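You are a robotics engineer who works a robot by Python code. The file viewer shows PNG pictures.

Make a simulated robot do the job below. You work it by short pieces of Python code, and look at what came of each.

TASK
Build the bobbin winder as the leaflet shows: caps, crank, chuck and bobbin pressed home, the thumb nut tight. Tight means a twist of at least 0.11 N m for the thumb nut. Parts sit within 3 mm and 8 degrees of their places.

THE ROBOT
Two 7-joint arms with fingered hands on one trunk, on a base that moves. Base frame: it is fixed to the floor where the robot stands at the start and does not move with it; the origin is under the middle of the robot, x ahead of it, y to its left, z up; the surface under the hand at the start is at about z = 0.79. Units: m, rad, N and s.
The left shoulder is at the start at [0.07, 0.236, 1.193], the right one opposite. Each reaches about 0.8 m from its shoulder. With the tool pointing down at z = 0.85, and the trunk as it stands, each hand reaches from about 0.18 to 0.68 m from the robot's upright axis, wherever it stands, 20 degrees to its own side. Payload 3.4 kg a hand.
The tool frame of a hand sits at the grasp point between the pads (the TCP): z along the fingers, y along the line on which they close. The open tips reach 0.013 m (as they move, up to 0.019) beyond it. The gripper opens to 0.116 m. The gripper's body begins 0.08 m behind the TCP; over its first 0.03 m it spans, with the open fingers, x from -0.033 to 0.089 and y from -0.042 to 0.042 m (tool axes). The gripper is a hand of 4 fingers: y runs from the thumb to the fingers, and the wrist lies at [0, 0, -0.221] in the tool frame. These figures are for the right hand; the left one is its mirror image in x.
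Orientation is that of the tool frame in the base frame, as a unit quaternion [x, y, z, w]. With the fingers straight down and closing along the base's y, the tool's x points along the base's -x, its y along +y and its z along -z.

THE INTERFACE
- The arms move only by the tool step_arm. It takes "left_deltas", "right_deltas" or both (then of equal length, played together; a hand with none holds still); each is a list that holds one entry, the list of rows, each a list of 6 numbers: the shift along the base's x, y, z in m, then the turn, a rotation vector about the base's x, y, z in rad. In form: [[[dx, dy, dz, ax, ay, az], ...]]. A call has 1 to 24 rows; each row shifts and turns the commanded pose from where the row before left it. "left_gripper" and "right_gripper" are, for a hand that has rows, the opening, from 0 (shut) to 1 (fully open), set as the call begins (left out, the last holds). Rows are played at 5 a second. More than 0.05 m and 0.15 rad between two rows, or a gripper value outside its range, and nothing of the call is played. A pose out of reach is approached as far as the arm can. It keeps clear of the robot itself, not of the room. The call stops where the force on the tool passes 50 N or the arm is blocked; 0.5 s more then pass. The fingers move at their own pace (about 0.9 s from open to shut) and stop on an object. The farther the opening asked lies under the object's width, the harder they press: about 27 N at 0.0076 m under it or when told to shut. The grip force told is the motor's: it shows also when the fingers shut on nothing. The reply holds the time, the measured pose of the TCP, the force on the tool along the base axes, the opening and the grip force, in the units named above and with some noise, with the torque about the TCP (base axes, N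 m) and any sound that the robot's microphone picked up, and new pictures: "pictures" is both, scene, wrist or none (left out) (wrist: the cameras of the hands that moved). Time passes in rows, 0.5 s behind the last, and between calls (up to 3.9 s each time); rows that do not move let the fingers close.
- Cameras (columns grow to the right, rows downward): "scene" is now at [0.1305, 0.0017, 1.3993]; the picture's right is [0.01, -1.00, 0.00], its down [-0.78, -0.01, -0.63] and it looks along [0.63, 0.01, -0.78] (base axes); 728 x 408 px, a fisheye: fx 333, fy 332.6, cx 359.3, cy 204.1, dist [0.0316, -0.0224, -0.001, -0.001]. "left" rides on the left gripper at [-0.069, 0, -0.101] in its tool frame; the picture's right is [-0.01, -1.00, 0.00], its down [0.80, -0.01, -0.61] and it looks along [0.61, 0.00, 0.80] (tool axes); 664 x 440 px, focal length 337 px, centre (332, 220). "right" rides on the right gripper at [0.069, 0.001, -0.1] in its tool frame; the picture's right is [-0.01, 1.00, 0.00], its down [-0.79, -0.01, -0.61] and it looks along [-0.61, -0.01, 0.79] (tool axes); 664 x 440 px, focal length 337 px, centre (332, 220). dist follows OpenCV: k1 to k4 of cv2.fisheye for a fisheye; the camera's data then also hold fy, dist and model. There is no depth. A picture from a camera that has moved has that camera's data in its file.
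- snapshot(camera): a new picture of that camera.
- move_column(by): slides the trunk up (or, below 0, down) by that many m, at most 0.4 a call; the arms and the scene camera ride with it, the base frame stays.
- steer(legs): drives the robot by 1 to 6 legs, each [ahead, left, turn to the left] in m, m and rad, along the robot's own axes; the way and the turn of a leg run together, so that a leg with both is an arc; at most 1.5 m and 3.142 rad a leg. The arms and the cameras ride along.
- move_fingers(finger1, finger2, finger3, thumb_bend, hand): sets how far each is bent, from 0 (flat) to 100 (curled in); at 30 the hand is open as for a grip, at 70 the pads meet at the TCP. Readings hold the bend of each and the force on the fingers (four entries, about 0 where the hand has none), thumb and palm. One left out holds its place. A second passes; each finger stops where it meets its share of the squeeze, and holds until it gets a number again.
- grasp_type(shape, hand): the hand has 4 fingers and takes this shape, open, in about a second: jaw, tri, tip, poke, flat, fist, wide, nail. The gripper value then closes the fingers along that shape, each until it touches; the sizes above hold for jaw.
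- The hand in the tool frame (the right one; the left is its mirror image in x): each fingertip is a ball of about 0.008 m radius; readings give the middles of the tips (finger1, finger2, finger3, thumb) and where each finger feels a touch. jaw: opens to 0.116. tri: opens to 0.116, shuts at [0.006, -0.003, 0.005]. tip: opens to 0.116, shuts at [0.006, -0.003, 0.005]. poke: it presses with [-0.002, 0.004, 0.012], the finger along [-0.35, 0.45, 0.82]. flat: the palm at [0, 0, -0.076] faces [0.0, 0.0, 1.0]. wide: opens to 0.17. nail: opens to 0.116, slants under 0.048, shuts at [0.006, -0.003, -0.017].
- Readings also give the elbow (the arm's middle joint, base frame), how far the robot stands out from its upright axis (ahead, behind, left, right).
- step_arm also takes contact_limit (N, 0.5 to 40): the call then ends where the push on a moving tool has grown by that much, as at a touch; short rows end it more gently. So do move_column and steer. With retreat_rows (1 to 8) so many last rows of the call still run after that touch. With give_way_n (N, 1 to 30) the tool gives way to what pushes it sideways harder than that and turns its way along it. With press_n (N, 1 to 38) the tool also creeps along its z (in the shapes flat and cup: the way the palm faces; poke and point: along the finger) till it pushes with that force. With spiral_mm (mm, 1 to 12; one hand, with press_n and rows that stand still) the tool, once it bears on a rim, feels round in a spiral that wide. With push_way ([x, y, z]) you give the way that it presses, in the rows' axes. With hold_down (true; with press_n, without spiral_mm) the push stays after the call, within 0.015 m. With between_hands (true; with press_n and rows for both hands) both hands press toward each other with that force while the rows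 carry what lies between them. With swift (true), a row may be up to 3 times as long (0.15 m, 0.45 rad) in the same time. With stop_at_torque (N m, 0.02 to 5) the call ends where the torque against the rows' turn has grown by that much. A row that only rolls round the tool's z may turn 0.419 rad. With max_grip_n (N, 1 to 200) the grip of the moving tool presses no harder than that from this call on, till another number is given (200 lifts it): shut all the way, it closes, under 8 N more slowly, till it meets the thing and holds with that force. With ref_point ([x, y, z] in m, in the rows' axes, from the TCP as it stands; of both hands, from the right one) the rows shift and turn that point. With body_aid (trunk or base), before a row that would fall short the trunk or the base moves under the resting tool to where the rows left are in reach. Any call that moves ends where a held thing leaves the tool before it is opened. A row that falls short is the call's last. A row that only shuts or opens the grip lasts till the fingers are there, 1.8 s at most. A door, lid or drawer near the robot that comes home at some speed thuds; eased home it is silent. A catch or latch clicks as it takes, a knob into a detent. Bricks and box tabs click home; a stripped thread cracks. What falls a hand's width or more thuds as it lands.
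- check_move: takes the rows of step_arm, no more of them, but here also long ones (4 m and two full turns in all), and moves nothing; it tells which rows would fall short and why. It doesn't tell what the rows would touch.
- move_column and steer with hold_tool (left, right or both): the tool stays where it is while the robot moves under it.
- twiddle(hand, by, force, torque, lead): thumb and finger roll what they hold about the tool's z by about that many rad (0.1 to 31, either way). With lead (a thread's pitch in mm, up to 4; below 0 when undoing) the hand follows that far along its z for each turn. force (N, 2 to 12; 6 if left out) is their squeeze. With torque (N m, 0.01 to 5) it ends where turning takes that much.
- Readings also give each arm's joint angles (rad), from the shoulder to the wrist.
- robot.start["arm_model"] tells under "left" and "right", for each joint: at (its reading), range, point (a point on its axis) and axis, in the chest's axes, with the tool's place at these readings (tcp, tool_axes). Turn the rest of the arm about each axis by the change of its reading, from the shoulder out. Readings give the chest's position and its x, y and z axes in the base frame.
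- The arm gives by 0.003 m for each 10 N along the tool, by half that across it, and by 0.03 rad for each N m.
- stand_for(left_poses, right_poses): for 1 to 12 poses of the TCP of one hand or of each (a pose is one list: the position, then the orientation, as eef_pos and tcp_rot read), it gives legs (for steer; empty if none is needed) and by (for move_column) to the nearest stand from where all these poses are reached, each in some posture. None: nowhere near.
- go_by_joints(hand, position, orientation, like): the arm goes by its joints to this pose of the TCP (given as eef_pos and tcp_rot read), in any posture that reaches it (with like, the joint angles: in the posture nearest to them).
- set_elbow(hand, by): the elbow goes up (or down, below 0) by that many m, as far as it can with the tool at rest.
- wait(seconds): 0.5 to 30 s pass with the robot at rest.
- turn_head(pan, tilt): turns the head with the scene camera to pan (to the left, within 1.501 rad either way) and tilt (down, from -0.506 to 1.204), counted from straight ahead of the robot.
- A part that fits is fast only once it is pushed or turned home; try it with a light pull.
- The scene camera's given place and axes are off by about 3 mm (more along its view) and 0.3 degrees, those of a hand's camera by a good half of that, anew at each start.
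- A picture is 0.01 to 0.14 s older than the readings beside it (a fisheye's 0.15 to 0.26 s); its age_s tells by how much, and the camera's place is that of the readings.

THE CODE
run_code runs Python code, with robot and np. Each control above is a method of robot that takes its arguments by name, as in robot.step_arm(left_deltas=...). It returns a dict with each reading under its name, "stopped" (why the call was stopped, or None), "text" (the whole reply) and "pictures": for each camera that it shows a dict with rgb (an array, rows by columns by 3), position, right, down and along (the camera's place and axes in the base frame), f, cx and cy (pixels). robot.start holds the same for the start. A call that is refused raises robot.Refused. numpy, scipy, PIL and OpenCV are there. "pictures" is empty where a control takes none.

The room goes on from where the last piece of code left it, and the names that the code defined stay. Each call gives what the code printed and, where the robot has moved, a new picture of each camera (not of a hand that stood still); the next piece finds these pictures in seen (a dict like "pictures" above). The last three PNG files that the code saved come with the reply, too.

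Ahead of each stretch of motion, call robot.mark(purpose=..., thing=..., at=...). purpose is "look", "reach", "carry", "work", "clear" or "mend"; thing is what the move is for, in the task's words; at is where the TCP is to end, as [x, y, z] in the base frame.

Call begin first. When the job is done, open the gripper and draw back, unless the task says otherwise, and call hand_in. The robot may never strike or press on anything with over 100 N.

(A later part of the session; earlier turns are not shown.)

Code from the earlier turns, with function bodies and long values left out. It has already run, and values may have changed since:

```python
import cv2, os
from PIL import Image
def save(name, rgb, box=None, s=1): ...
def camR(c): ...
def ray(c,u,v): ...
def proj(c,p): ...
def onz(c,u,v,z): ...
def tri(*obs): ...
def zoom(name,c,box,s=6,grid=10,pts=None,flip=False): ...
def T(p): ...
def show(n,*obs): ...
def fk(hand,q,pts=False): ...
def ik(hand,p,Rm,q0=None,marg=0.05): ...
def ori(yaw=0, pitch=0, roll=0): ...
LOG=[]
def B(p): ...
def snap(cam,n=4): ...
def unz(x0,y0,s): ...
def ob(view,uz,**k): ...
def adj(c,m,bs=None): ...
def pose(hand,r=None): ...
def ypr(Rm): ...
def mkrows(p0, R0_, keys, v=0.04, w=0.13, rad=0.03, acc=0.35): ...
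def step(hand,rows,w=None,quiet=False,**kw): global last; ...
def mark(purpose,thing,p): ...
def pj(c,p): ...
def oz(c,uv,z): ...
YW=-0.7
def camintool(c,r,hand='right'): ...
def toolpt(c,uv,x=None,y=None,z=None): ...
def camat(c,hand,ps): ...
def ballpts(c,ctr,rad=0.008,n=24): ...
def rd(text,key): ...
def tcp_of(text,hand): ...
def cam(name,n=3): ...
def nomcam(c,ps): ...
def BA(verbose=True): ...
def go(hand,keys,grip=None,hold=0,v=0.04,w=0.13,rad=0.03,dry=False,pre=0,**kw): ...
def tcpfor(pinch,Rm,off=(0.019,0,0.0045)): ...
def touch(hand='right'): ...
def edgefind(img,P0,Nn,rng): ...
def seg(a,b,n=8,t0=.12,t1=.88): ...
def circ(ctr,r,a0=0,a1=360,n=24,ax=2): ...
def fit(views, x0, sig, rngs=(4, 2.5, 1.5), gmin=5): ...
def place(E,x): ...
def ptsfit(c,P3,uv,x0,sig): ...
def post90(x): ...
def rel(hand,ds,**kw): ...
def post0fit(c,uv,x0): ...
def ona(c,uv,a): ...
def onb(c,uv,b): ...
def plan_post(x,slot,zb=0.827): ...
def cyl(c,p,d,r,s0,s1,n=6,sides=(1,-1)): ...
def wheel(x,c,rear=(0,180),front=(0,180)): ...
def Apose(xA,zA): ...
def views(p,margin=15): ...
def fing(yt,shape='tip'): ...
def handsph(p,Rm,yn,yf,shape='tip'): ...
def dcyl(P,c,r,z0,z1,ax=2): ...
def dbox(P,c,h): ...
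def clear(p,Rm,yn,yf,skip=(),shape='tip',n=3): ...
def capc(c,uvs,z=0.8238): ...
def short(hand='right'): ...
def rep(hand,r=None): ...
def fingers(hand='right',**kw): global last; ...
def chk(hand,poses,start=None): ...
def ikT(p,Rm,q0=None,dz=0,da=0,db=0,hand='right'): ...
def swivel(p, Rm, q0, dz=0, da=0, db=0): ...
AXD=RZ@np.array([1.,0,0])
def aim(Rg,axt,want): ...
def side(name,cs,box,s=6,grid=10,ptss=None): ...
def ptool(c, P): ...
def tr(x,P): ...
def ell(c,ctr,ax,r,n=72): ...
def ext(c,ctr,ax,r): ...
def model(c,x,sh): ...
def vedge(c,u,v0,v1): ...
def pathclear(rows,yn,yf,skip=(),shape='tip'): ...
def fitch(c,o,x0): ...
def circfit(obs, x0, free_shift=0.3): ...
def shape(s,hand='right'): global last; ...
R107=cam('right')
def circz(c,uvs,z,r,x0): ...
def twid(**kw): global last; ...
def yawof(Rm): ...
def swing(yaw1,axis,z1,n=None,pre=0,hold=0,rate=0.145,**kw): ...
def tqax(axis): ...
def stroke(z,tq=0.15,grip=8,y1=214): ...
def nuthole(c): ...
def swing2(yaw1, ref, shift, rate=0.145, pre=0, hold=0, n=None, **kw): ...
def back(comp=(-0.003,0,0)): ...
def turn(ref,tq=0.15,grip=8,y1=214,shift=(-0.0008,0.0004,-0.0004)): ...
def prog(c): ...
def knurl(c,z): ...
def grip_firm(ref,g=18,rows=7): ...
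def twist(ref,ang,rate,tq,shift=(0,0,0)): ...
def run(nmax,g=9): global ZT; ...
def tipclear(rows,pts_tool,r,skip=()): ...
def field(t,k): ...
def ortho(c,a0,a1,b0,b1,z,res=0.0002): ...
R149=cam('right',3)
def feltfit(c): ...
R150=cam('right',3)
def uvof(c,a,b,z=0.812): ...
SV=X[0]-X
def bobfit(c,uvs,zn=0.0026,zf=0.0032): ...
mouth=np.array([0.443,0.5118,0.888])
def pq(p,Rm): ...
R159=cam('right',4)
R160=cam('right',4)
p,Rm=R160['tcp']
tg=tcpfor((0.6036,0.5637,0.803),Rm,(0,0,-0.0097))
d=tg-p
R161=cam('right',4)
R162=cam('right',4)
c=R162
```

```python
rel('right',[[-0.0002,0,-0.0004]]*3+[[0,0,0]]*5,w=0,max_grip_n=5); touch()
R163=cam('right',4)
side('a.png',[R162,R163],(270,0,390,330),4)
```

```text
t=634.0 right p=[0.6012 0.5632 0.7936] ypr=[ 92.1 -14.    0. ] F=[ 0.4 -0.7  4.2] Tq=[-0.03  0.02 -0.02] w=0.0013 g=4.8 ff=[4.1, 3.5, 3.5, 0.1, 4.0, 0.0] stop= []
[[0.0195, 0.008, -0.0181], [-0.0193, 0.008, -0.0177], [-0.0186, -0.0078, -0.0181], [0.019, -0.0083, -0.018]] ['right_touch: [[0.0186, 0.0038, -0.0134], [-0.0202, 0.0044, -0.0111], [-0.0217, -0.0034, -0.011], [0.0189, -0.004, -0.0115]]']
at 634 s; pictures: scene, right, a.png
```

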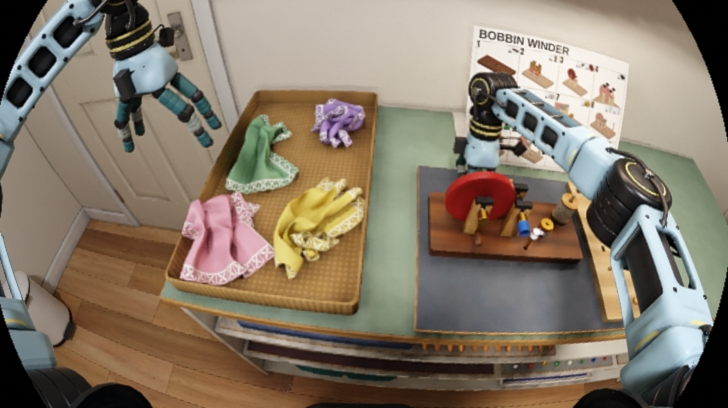

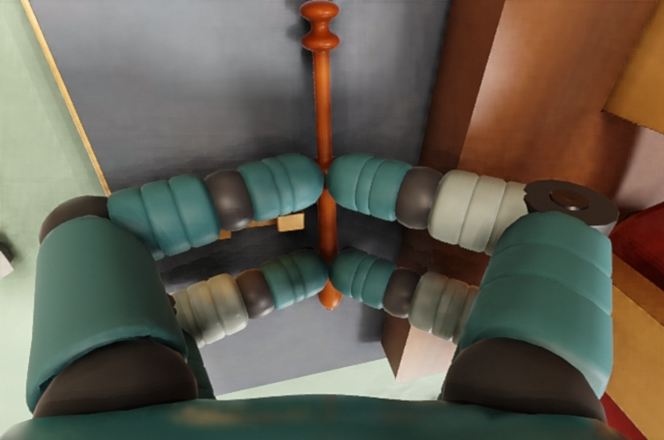

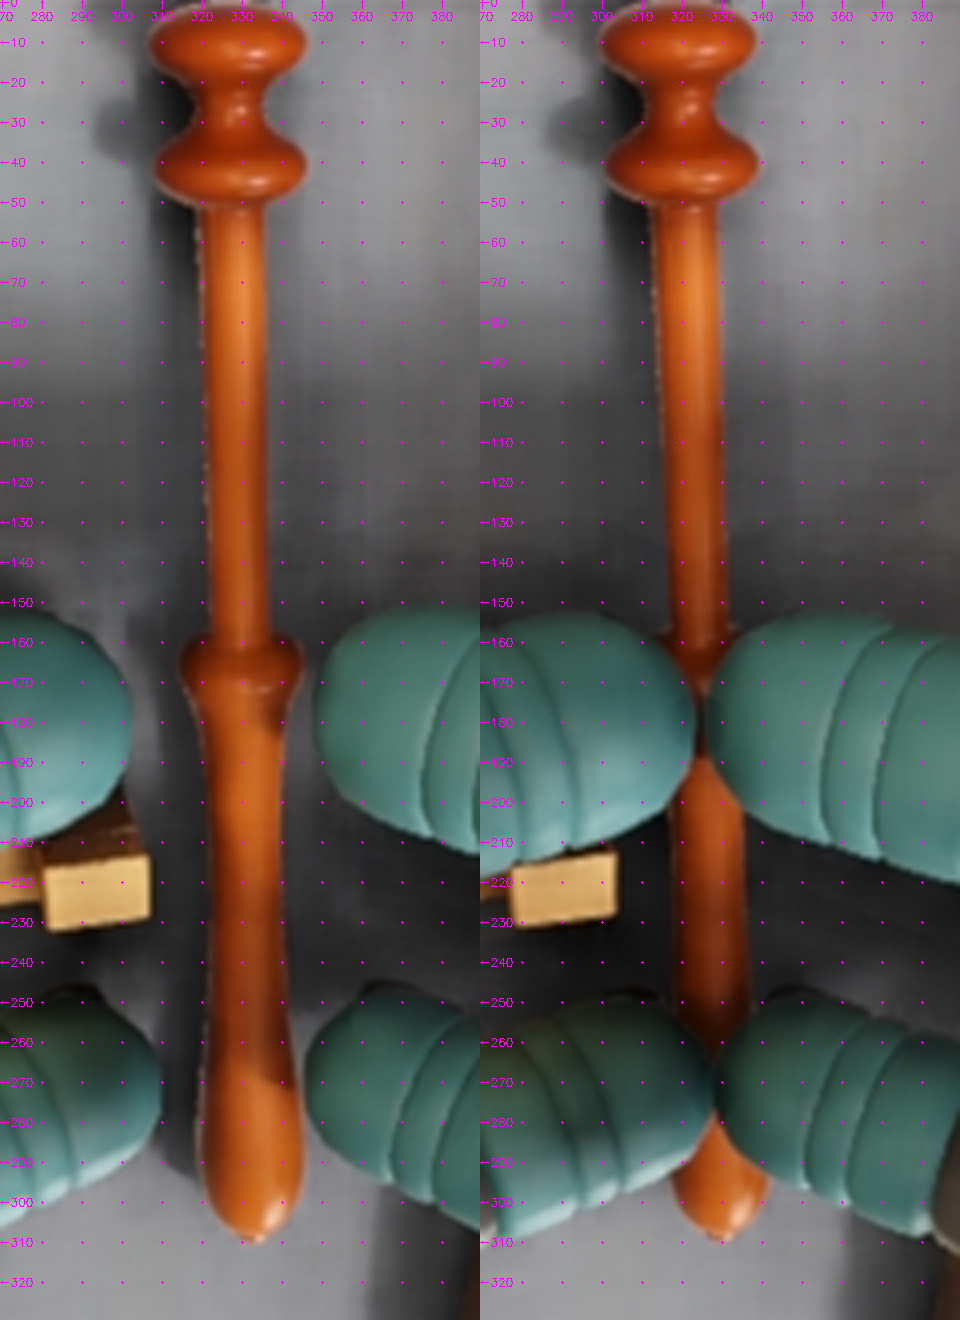

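```python
rel('right',[[0,0,0.003],[0,0,0.005],[0,0,0.004]]); touch()
R164=cam('right',3)
last=robot.wait(seconds=2); LOG.append(last['text']); rep('right'); touch()
R165=cam('right',3)
side('a.png',[R163,R164,R165],(280,0,380,330),4)
```

```text
t=635.0 right p=[0.5999 0.5632 0.8056] ypr=[ 92.1 -14.    0.2] F=[0.2 0.3 0.2] Tq=[0. 0. 0.] w=0.001 g=5.3 ff=[2.1, 3.1, 3.4, 0.0, 2.2, 0.1] stop= []
[[0.0195, 0.008, -0.0181], [-0.0193, 0.008, -0.0177], [-0.0186, -0.0078, -0.0181], [0.019, -0.0083, -0.018]] ['right_touch: [[0.0191, 0.0041, -0.0103], [-0.0212, 0.0041, -0.0111], [-0.0222, -0.0037, -0.0106], [0.0194, -0.005, -0.0101]]']
t=637.0 right p=[0.5999 0.563  0.8056] ypr=[ 92.1 -14.1   0.1] F=[-0.4  0.4  1. ] Tq=[0.   0.02 0.01] w=0.001 g=5.2 ff=[2.1, 3.1, 3.1, 0.1, 2.1, 0.0] stop= []
[[0.0195, 0.008, -0.0181], [-0.0193, 0.008, -0.0177], [-0.0186, -0.0078, -0.0181], [0.019, -0.0083, -0.018]] ['right_touch: [[0.0188, 0.0048, -0.0106], [-0.0208, 0.0033, -0.0116], [-0.0222, -0.0039, -0.0109], [0.0192, -0.0049, -0.0094]]']
at 637 s; pictures: scene, right, a.png
```

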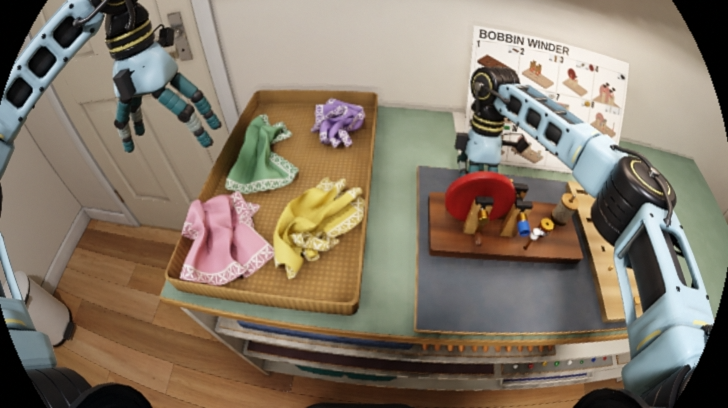

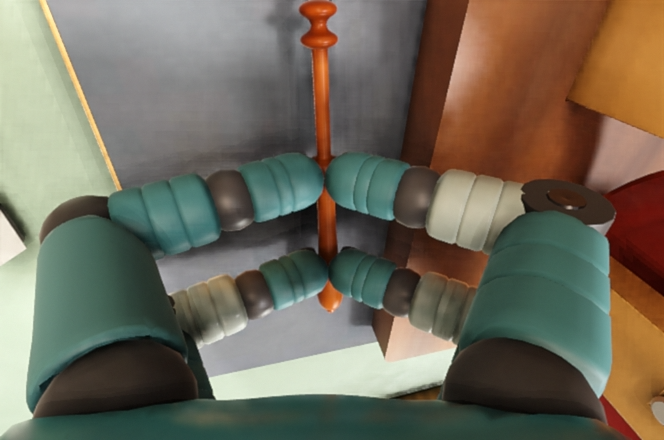

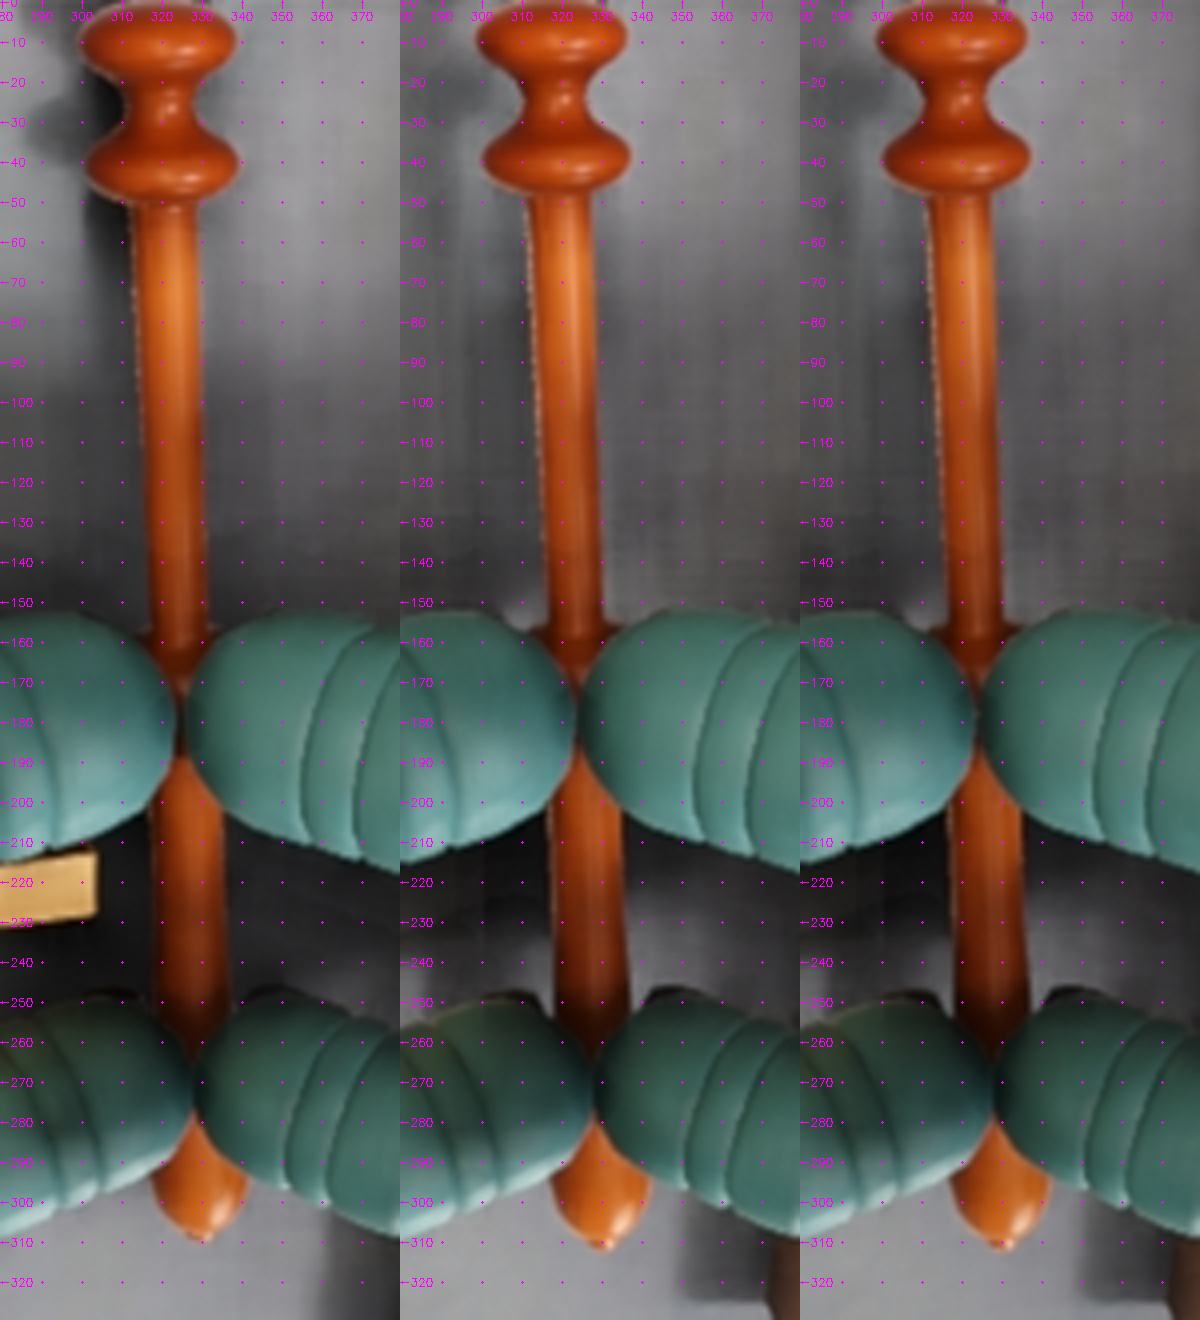

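```python
bo,ba=bobfit(R165,[(317.6,8.3),(319,39),None,(330.5,309.3)],zn=-0.0085,zf=-0.0095)
BT=bo+ba*(SV[3]+0.0012); print(bo,ba,np.degrees(ba[1:]),BT)
Rd=aim(ori(YW),ba,AXD); print(ypr(Rd))
hv=tcpfor(mouth-AXD*0.014,Rd,BT); print(hv)
p,Rm=pose('right')
keysC=[(p+[0.004,-0.008,0.06],ori(92,-10),0.02),((0.585,0.51,0.955),ori(80,-3),0.03),((0.48,0.485,0.965),ori(40,0),0.03),(hv+[-0.012,-0.008,0.055],Rd,0.03),(hv,Rd,0.015)]
rows=go('right',keysC,dry=True); pathclear(rows,0.008,0.008,skip=('mat','cr1','cr2'),shape='nail'); tipclear(rows,[bo+ba*s for s in np.linspace(0,0.107,15)],0.005,skip=('mat','cr1','cr2'))
chk('right',[(k[0],k[1]) for k in keysC]+[(hv+AXD*0.045,Rd),(hv+[-0.01,0,0.1],Rd)])
print(clear(hv+AXD*0.034,Rd,0.008,0.008,shape='nail',n=4))
```

```text
res [ 0.1  1.  -0.1 -1.1  0.  -0.1 -0.6 -0.2]
[ 0.0586 -0.0009 -0.0084] [-0.9998  0.0121 -0.0164] [ 0.6918 -0.9401] [-0.0492  0.0004 -0.0101]
[-1.392  -0.94    0.0172]
[0.3796 0.5128 0.8787]
23 every row is in reach
right fingertips at the last pose, as now bent (base frame): [[0.536, 0.339, 0.896], [0.571, 0.323, 0.896], [0.564, 0.309, 0.896], [0.53, 0.324, 0.896]]
[(14.3, 'board', 'far+', 0), (15.1, 'waxle', 'far+', 1), (15.8, 's1', 'far+', 3), (25.7, 's3', 'near+', 4), (27.3, 'wheel', 'far+', 5)]
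[('chuck', 9.9), ('board', 22.2), ('saxle', 31.9), ('guide', 33.8), ('wheel', 39.0), ('s4', 46.4)]
every row is in reach
[(2.4, 'chuck', 'far+'), (25.0, 'saxle', 'far+'), (25.8, 'hub', 'far+'), (26.5, 'guide', 'far-')]
at 637 s; pictures: scene
```

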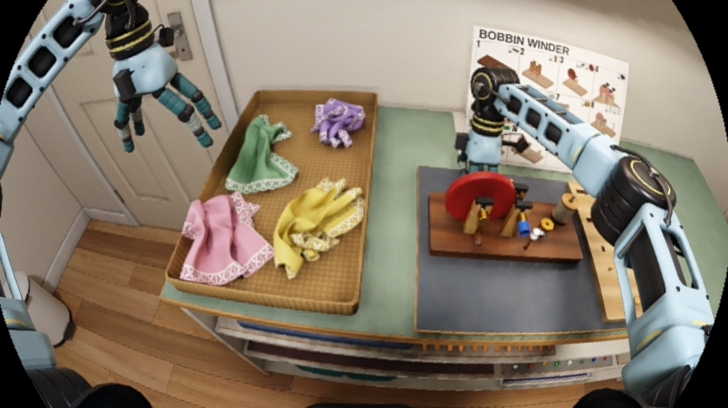

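```python
mark('carry','bobbin',hv+AXD*0.014)
go('right',keysC); touch()
R166=cam('right',4); c=R166
zoom('a.png',c,(270,250,390,400),8,10,pts=[pj(c,mouth),pj(c,c['tcp'][0]+c['tcp'][1]@BT)])
side('b.png',[R165,R166],(280,0,380,330),4)
```

```text
t=642.1 right p=[0.379  0.5125 0.8802] ypr=[-1.2 -1.2 -0.4] F=[-0.1  0.4 -0.6] Tq=[0.03 0.   0.01] w=0.0009 g=4.7 ff=[1.6, 3.0, 3.2, 0.1, 1.6, 0.0] stop= []
[[0.0185, 0.0067, -0.018], [-0.0193, 0.008, -0.0177], [-0.0186, -0.0078, -0.0181], [0.019, -0.0083, -0.018]] ['right_touch: [[0.019, 0.004, -0.0099], [-0.022, 0.0032, -0.0115], [-0.0222, -0.0042, -0.0106], [0.0197, -0.0049, -0.0111]]']
at 642 s; pictures: scene, right, a.png, b.png
```

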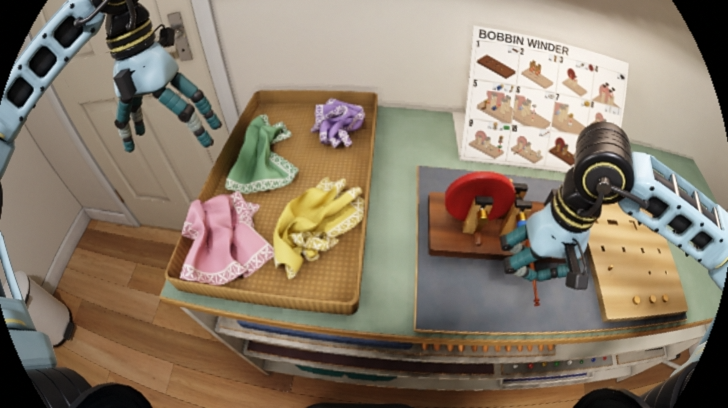

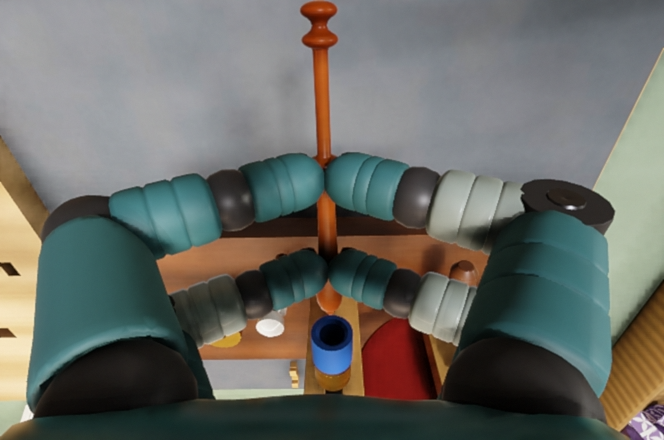

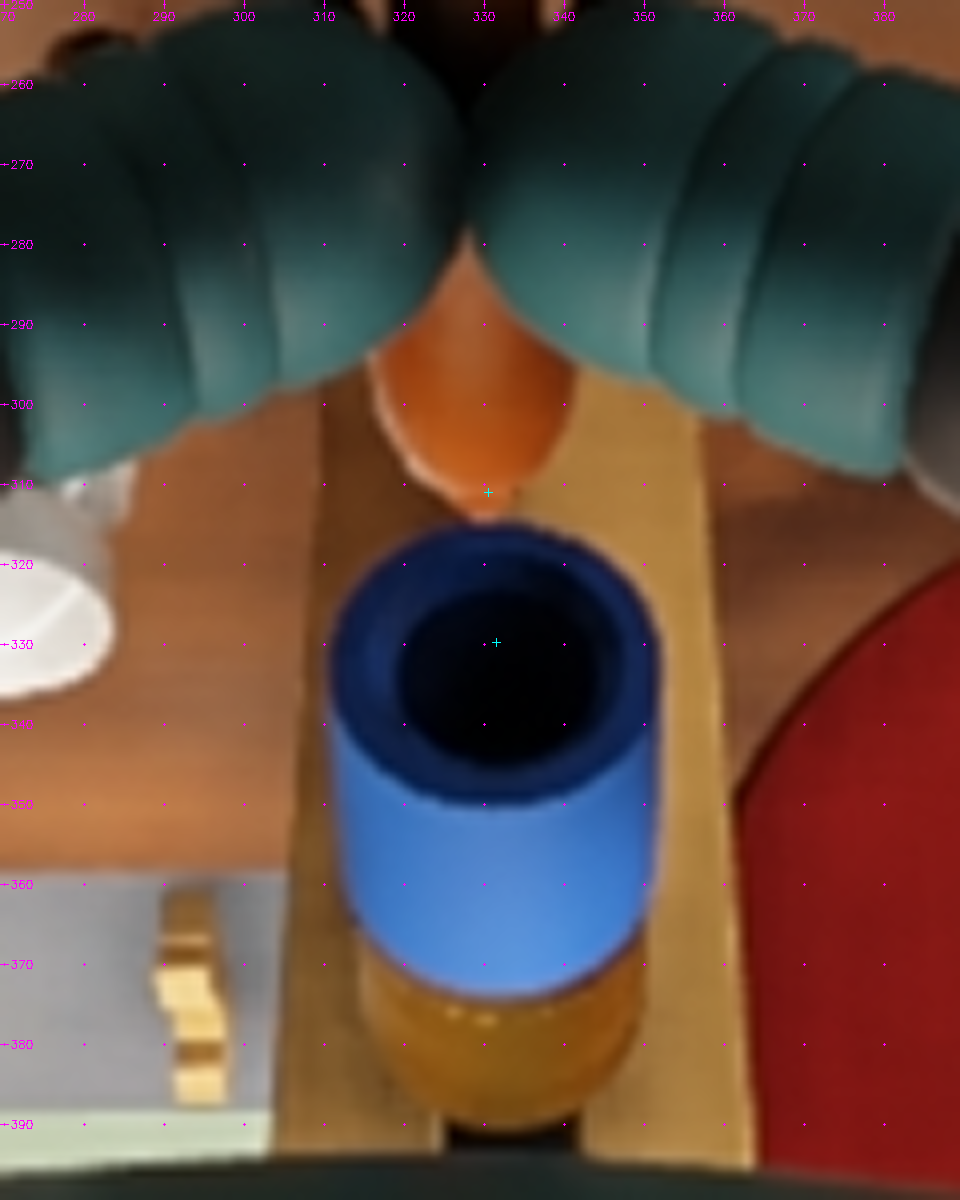

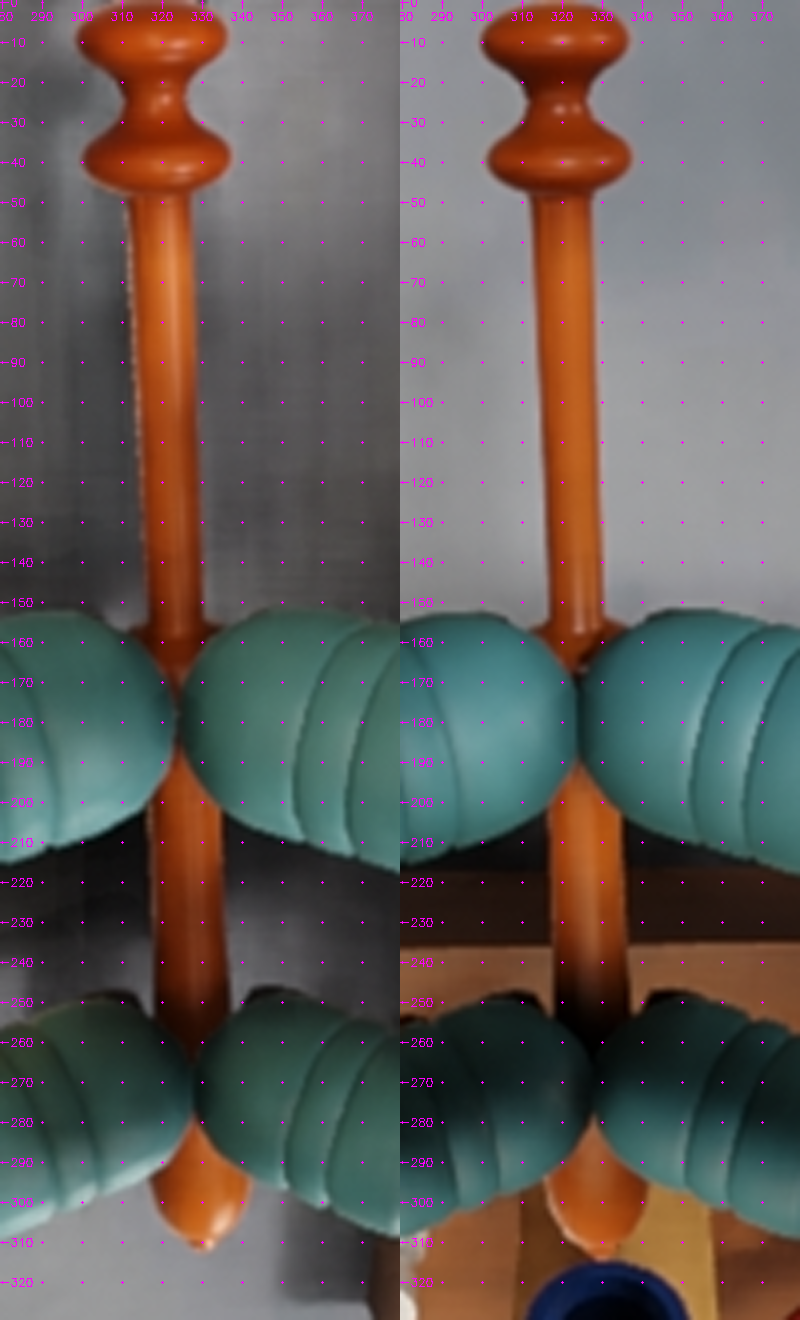

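```python
c=R166; p,Rm=c['tcp']
bo,ba=bobfit(c,[(318.2,8.6),(319.3,39),None,(330,311.8)],zn=-0.0080,zf=-0.0097)
BT=bo+ba*(SV[3]+0.0012); tip=p+Rm@BT; print(bo,np.degrees(ba[1:]),BT,'tip',tip,'axis',Rm@ba)
for z in (0.886,0.888,0.890,0.892):
    m=oz(c,(331.6,332.4),z); print(m,np.linalg.norm(oz(c,(310.8,332.4),z)-oz(c,(352.4,332.4),z)))
print('board front edge',oz(c,(300,236.5),0.821),'guide top',oz(c,(270.5,327.5),0.872))
S=cam('scene',4); zoom('a.png',S,(490,190,580,320),8,10,pts=[pj(S,p+Rm@bo),pj(S,tip),pj(S,mouth)])
```

```text
res [-0.   1.1  0.  -1.2 -0.  -0.2 -0.6 -0.4]
[ 0.0584 -0.0008 -0.0068] [ 0.5444 -2.38  ] [-0.0494  0.0002 -0.0113] tip [0.4286 0.5117 0.8905] axis [ 0.9997 -0.0119  0.0204]
[0.4477 0.5116 0.886 ] 0.019196544167333268
[0.4449 0.5117 0.888 ] 0.018792387777622186
[0.4421 0.5119 0.89  ] 0.018388231387911222
[0.4392 0.512  0.892 ] 0.017984074998200254
board front edge [0.4428 0.4921 0.821 ] guide top [0.4623 0.4791 0.872 ]
at 642 s; pictures: a.png
```

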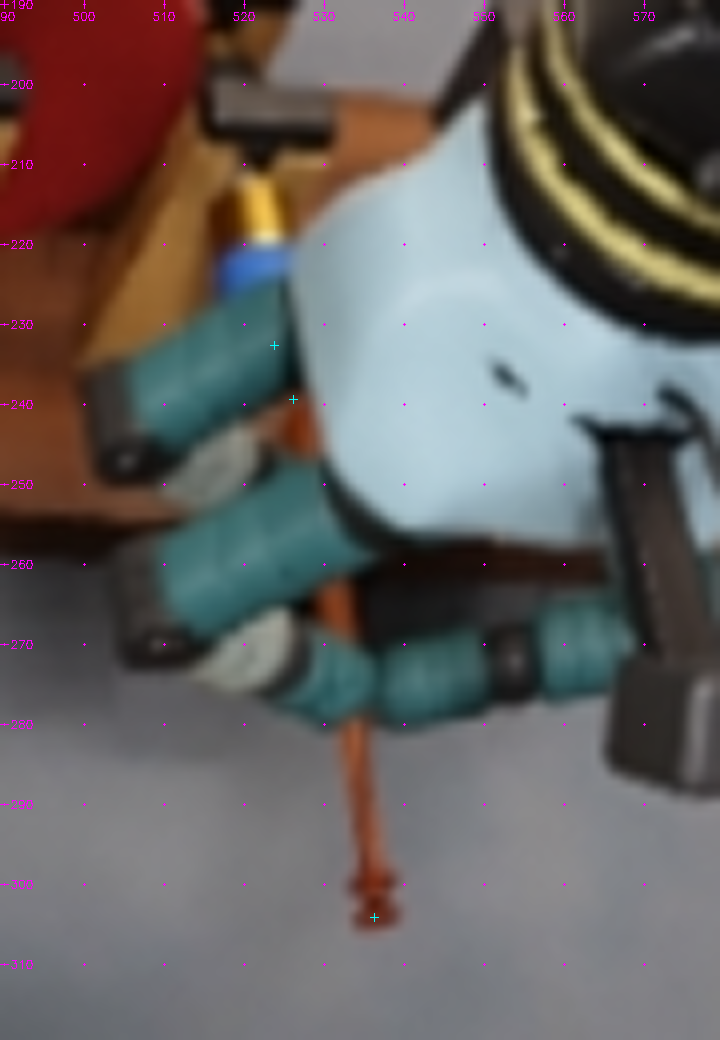

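```python
mark('work','bobbin',pose('right')[0]+AXD*0.036)
a3=AXD*0.003
rel('right',[a3+[0,0,-0.0007],a3+[0,0,-0.0006]]+[a3]*7,contact_limit=2.5); touch()
R167=cam('right',4)
side('a.png',[R166,R167],(280,240,380,400),6)
```

```text
t=644.3 right p=[0.4071 0.5117 0.8771] ypr=[-1.2 -1.2 -0.4] F=[-1.  -0.4 -1.1] Tq=[ 0.01 -0.01  0.  ] w=0.0005 g=5.1 ff=[2.5, 3.1, 3.0, 0.0, 2.4, 0.2] stop= []
[[0.019, 0.0077, -0.0186], [-0.0193, 0.008, -0.0177], [-0.0186, -0.0078, -0.0181], [0.019, -0.0083, -0.018]] ['right_touch: [[0.0191, 0.0044, -0.0105], [-0.0217, 0.0033, -0.0111], [-0.0228, -0.0041, -0.0101], [0.0192, -0.0037, -0.01]]']
at 644 s; pictures: scene, right, a.png
```

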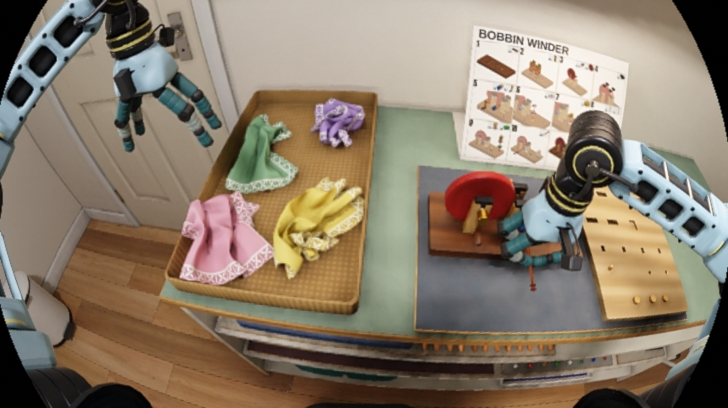

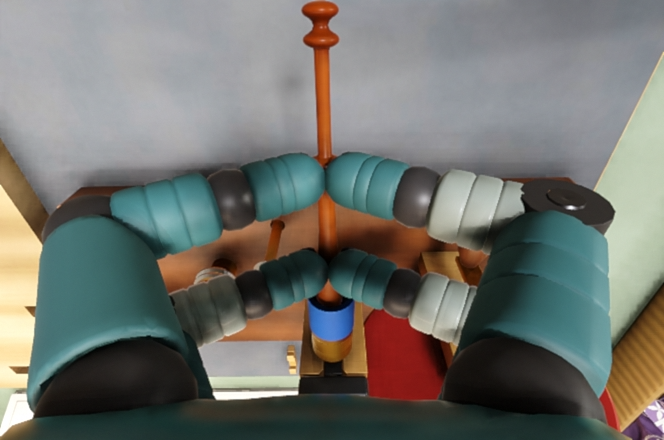

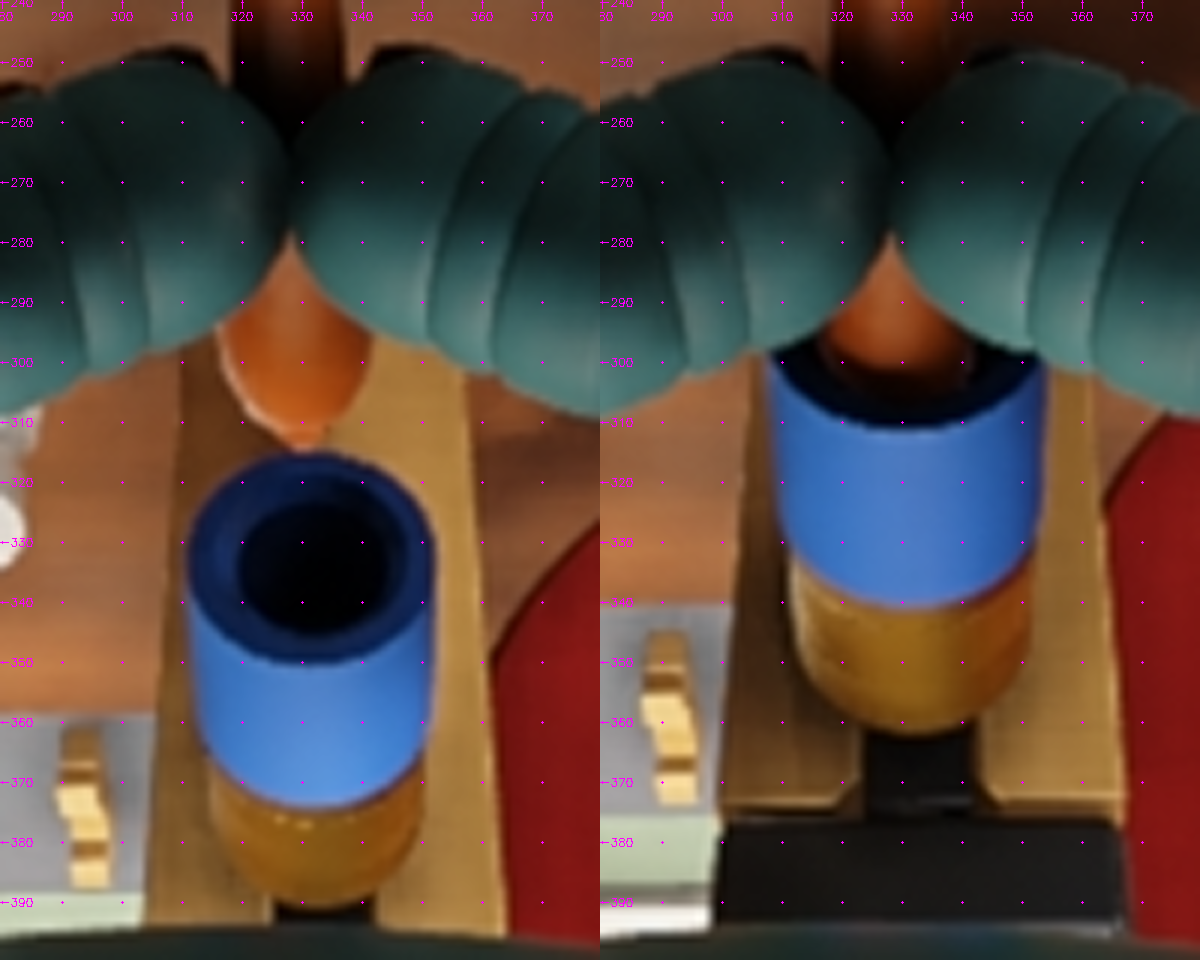

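```python
for c,uv,uv2 in ((R166,(331.5,350.3),(331.5,374)),(R167,(330,311.5),(330.5,341))):
    p,Rm=c['tcp']; m=oz(c,uv,0.8978); print(m,oz(c,uv2,0.8978),'tip',p+Rm@BT,'depth',(p+Rm@BT)[0]-m[0])
a2=AXD*0.0015
rel('right',[a2]*9,w=0,max_grip_n=8,contact_limit=6); touch()
R168=cam('right',4)
side('a.png',[R167,R168],(280,240,380,400),6)
side('b.png',[R167,R168],(280,0,380,200),4)
```

```text
[0.4436 0.5118 0.8978] [0.4623 0.5111 0.8978] tip [0.4286 0.5117 0.8905] depth -0.015005916315298407
[0.4423 0.5115 0.8978] [0.4605 0.511  0.8978] tip [0.4567 0.5108 0.8874] depth 0.014407295695795463
t=646.4 right p=[0.4186 0.5129 0.877 ] ypr=[-1.2 -1.1 -0.3] F=[-0.8  0.1 -0.7] Tq=[ 0.01  0.   -0.02] w=0.0005 g=7.6 ff=[4.7, 5.1, 5.4, 0.0, 4.8, 0.0] stop= ['heard: snap']
[[0.019, 0.0077, -0.0186], [-0.0193, 0.008, -0.0177], [-0.0186, -0.0078, -0.0181], [0.019, -0.0083, -0.018]] ['right_touch: [[0.0183, 0.0052, -0.0101], [-0.0221, 0.0045, -0.0109], [-0.0234, -0.0038, -0.0109], [0.0189, -0.004, -0.0103]]']
at 646 s; pictures: scene, right, a.png, b.png
```

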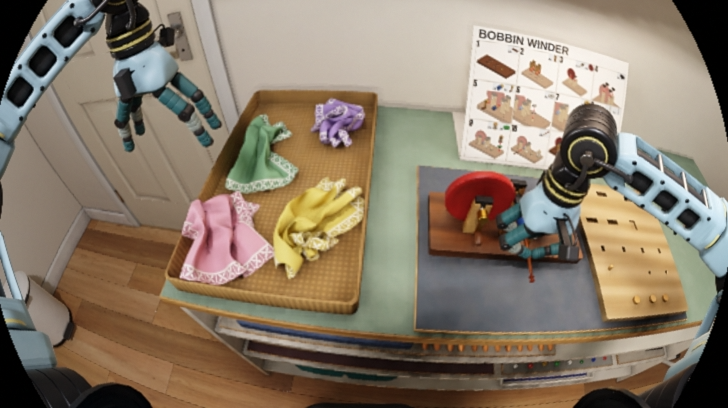

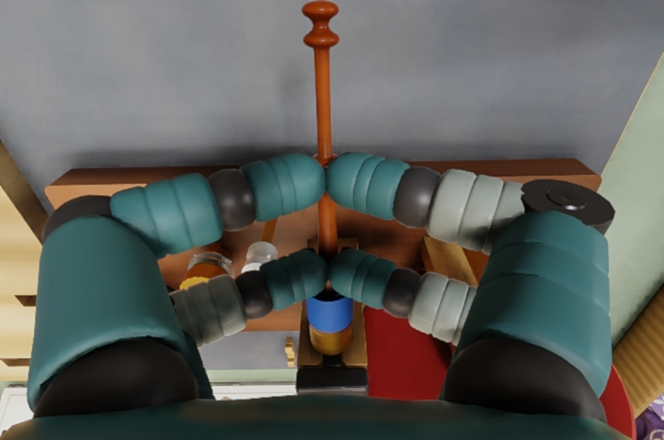

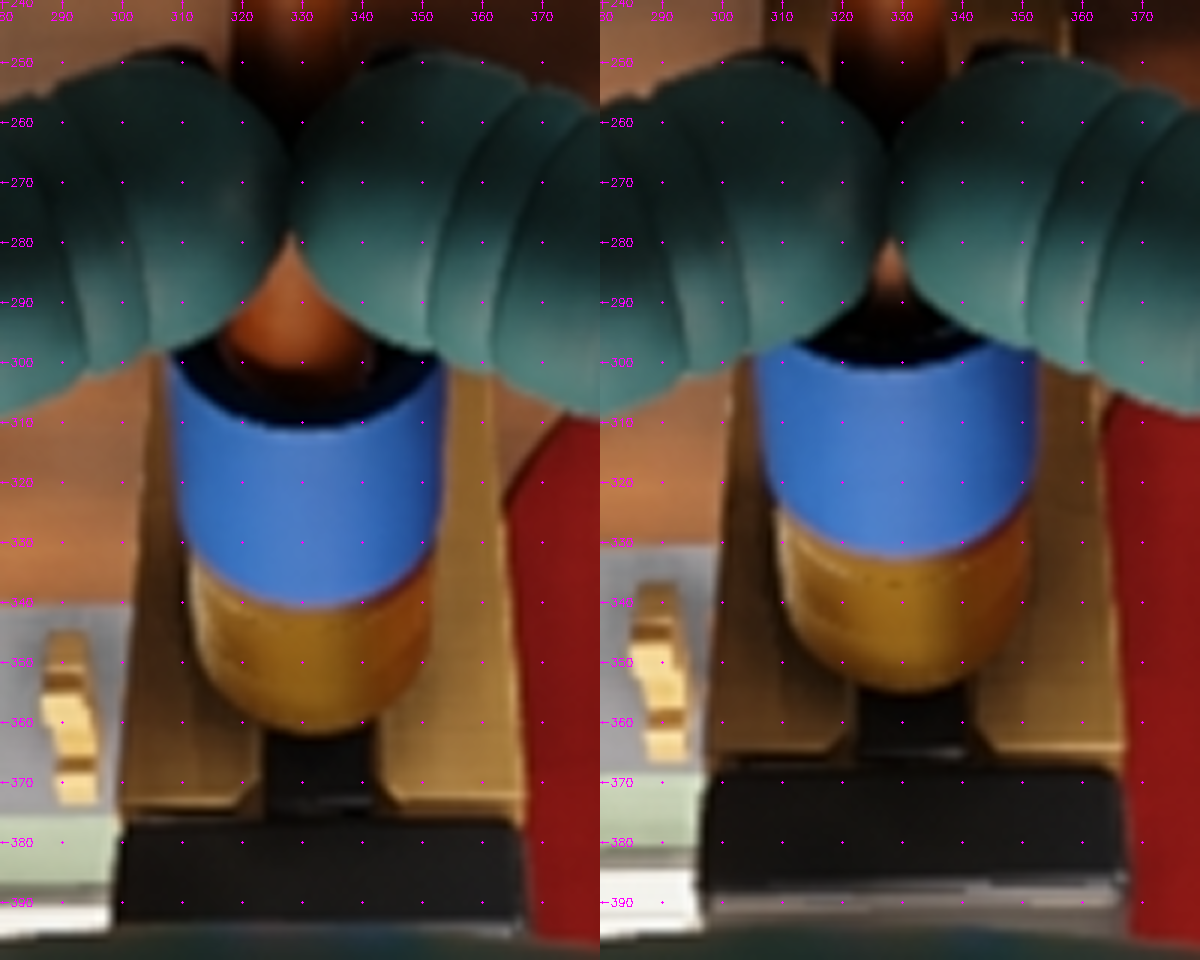

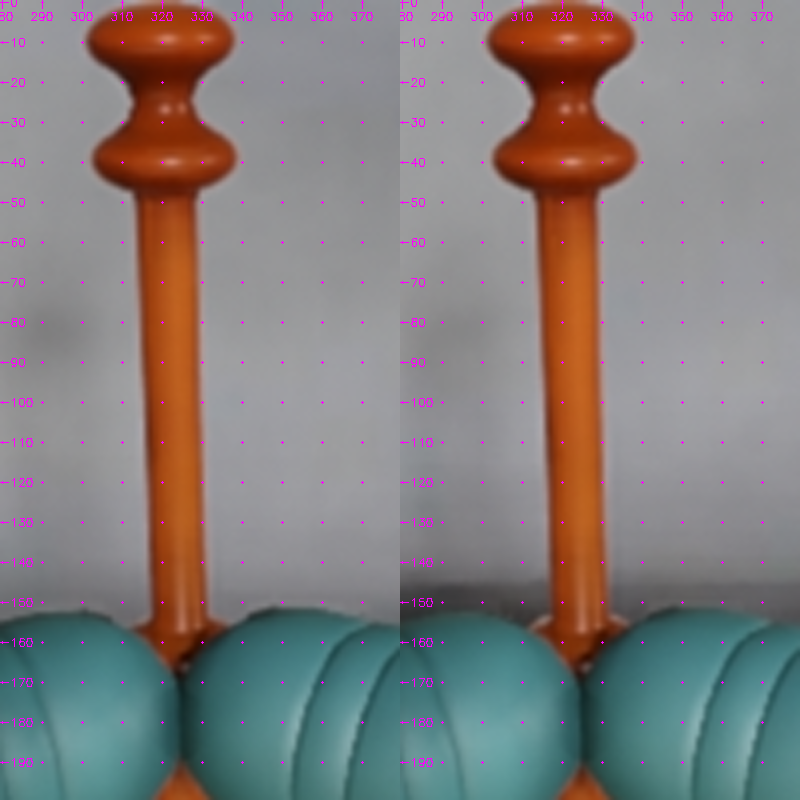

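```python
def chuckpos(c,vm,vb,ub=250):
    m=oz(c,(329,vm),0.8978); e=oz(c,(ub,vb),0.821); return m,e,m[0]-(e[0]+0.0122*(m[1]-e[1]))
zoom('a.png',R166,(225,205,440,260),6,10); zoom('b.png',R168,(40,140,620,260),2,20); zoom('c.png',R168,(280,225,380,400),6,10)
print(oz(R168,(329,301),0.8978), (R168['tcp'][0]+R168['tcp'][1]@BT))
```

```text
[0.4479 0.5126 0.8978] [0.4681 0.5121 0.8874]
at 646 s; pictures: a.png, b.png, c.png
```

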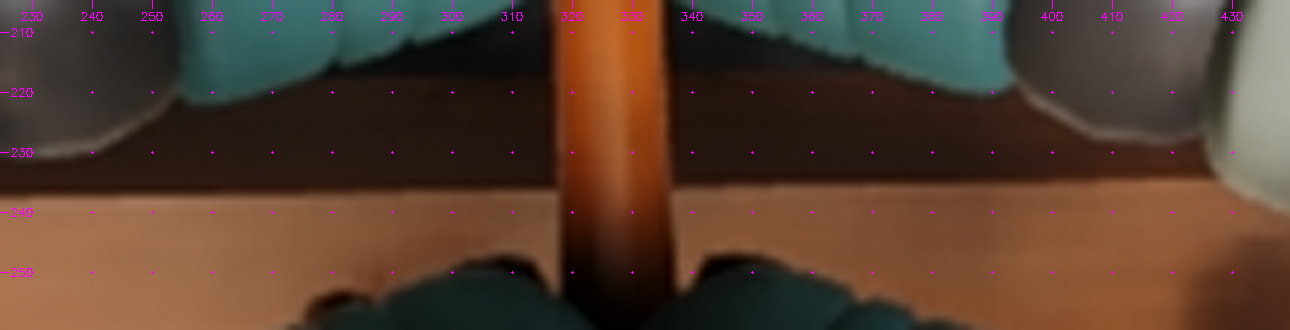

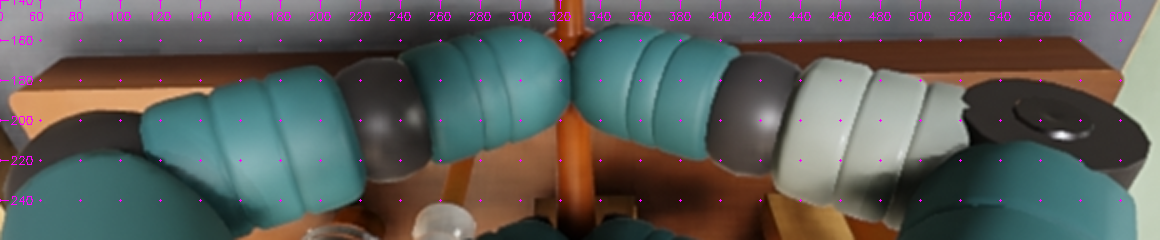

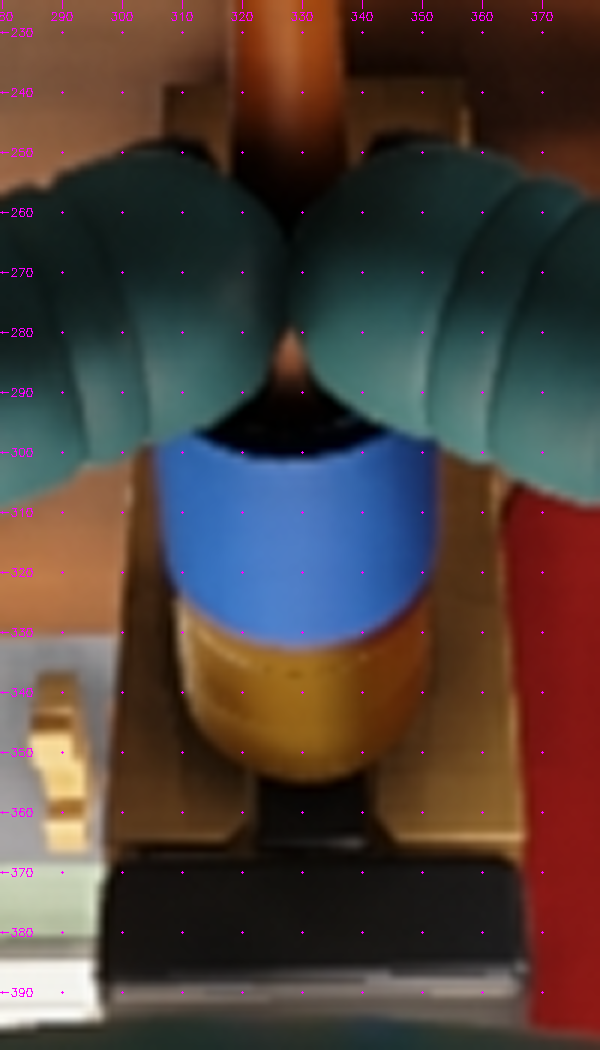

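```python
print('foot',oz(R168,(332,238.3),0.821),'board edge',oz(R168,(100,185),0.821),oz(R168,(560,175.3),0.821),'R166 edge',oz(R166,(328,236),0.821))
for c,v,u0,u1 in ((R167,373,300,367),(R168,364.3,297.7,367)):
    for z in (0.900,0.902,0.904):
        print(z,oz(c,(332,v),z),round(float(np.linalg.norm(oz(c,(u0,v),z)-oz(c,(u1,v),z))),4))
print('foot width',np.linalg.norm(oz(R168,(307,238.8),0.821)-oz(R168,(357.3,237.5),0.821)))
print('back edge',oz(R166,(290,358.3),0.821),oz(R167,(290,340.3),0.821),oz(R168,(290,330.6),0.821))
```

```text
foot [0.482  0.5121 0.821 ] board edge [0.4412 0.3887 0.821 ] [0.4431 0.6328 0.821 ] R166 edge [0.443  0.5092 0.821 ]
0.9 [0.4803 0.5109 0.9   ] 0.0287
0.902 [0.4767 0.511  0.902 ] 0.028
0.904 [0.4732 0.5112 0.904 ] 0.0272
0.9 [0.485  0.5124 0.9   ] 0.0289
0.902 [0.4816 0.5125 0.902 ] 0.0281
0.904 [0.4782 0.5126 0.904 ] 0.0274
foot width 0.03020519064853334
back edge [0.5738 0.4718 0.821 ] [0.5721 0.4745 0.821 ] [0.5716 0.4771 0.821 ]
at 646 s; pictures: none, as the robot has not moved
```

```python
def sideview(c,b,a0=0.43,a1=0.56,z0=0.81,z1=0.92,res=0.0002):
    aa=np.arange(a0,a1,res); zz=np.arange(z1,z0,-res); Z,A=np.meshgrid(zz,aa,indexing='ij'); P=np.stack([A,b-0.0122*(A-0.487),Z],-1)
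    d=P-T(c['position']); x=d@T(c['right']); y=d@T(c['down']); w=d@T(c['along'])
    im=cv2.remap(np.ascontiguousarray(c['rgb']),(c['cx']+c['f']*x/w).astype(np.float32),(c['cy']+c['f']*y/w).astype(np.float32),cv2.INTER_CUBIC)
    for z in np.arange(np.ceil(z0*100)/100,z1,0.01):
        r=int(round((z1-z)/res)); cv2.putText(im,f'{z:.2f}',(0,r+4),0,.35,(255,0,255),1)
        for a in np.arange(np.ceil(a0*100)/100,a1,0.01): cv2.circle(im,(int(round((a-a0)/res)),r),1,(255,0,255),-1)
    for a in np.arange(np.ceil(a0*100)/100,a1,0.01): cv2.putText(im,f'{a:.2f}',(int(round((a-a0)/res))-14,10),0,.35,(255,0,255),1)
    return im[:550,:650]
ims=[sideview(c,0.4965) for c in (R149,R150,R159,R107)]
Image.fromarray(np.concatenate([np.concatenate(ims[:2],1),np.concatenate(ims[2:],1)],0)).save('a.png')
```

```text
at 646 s; pictures: a.png
```

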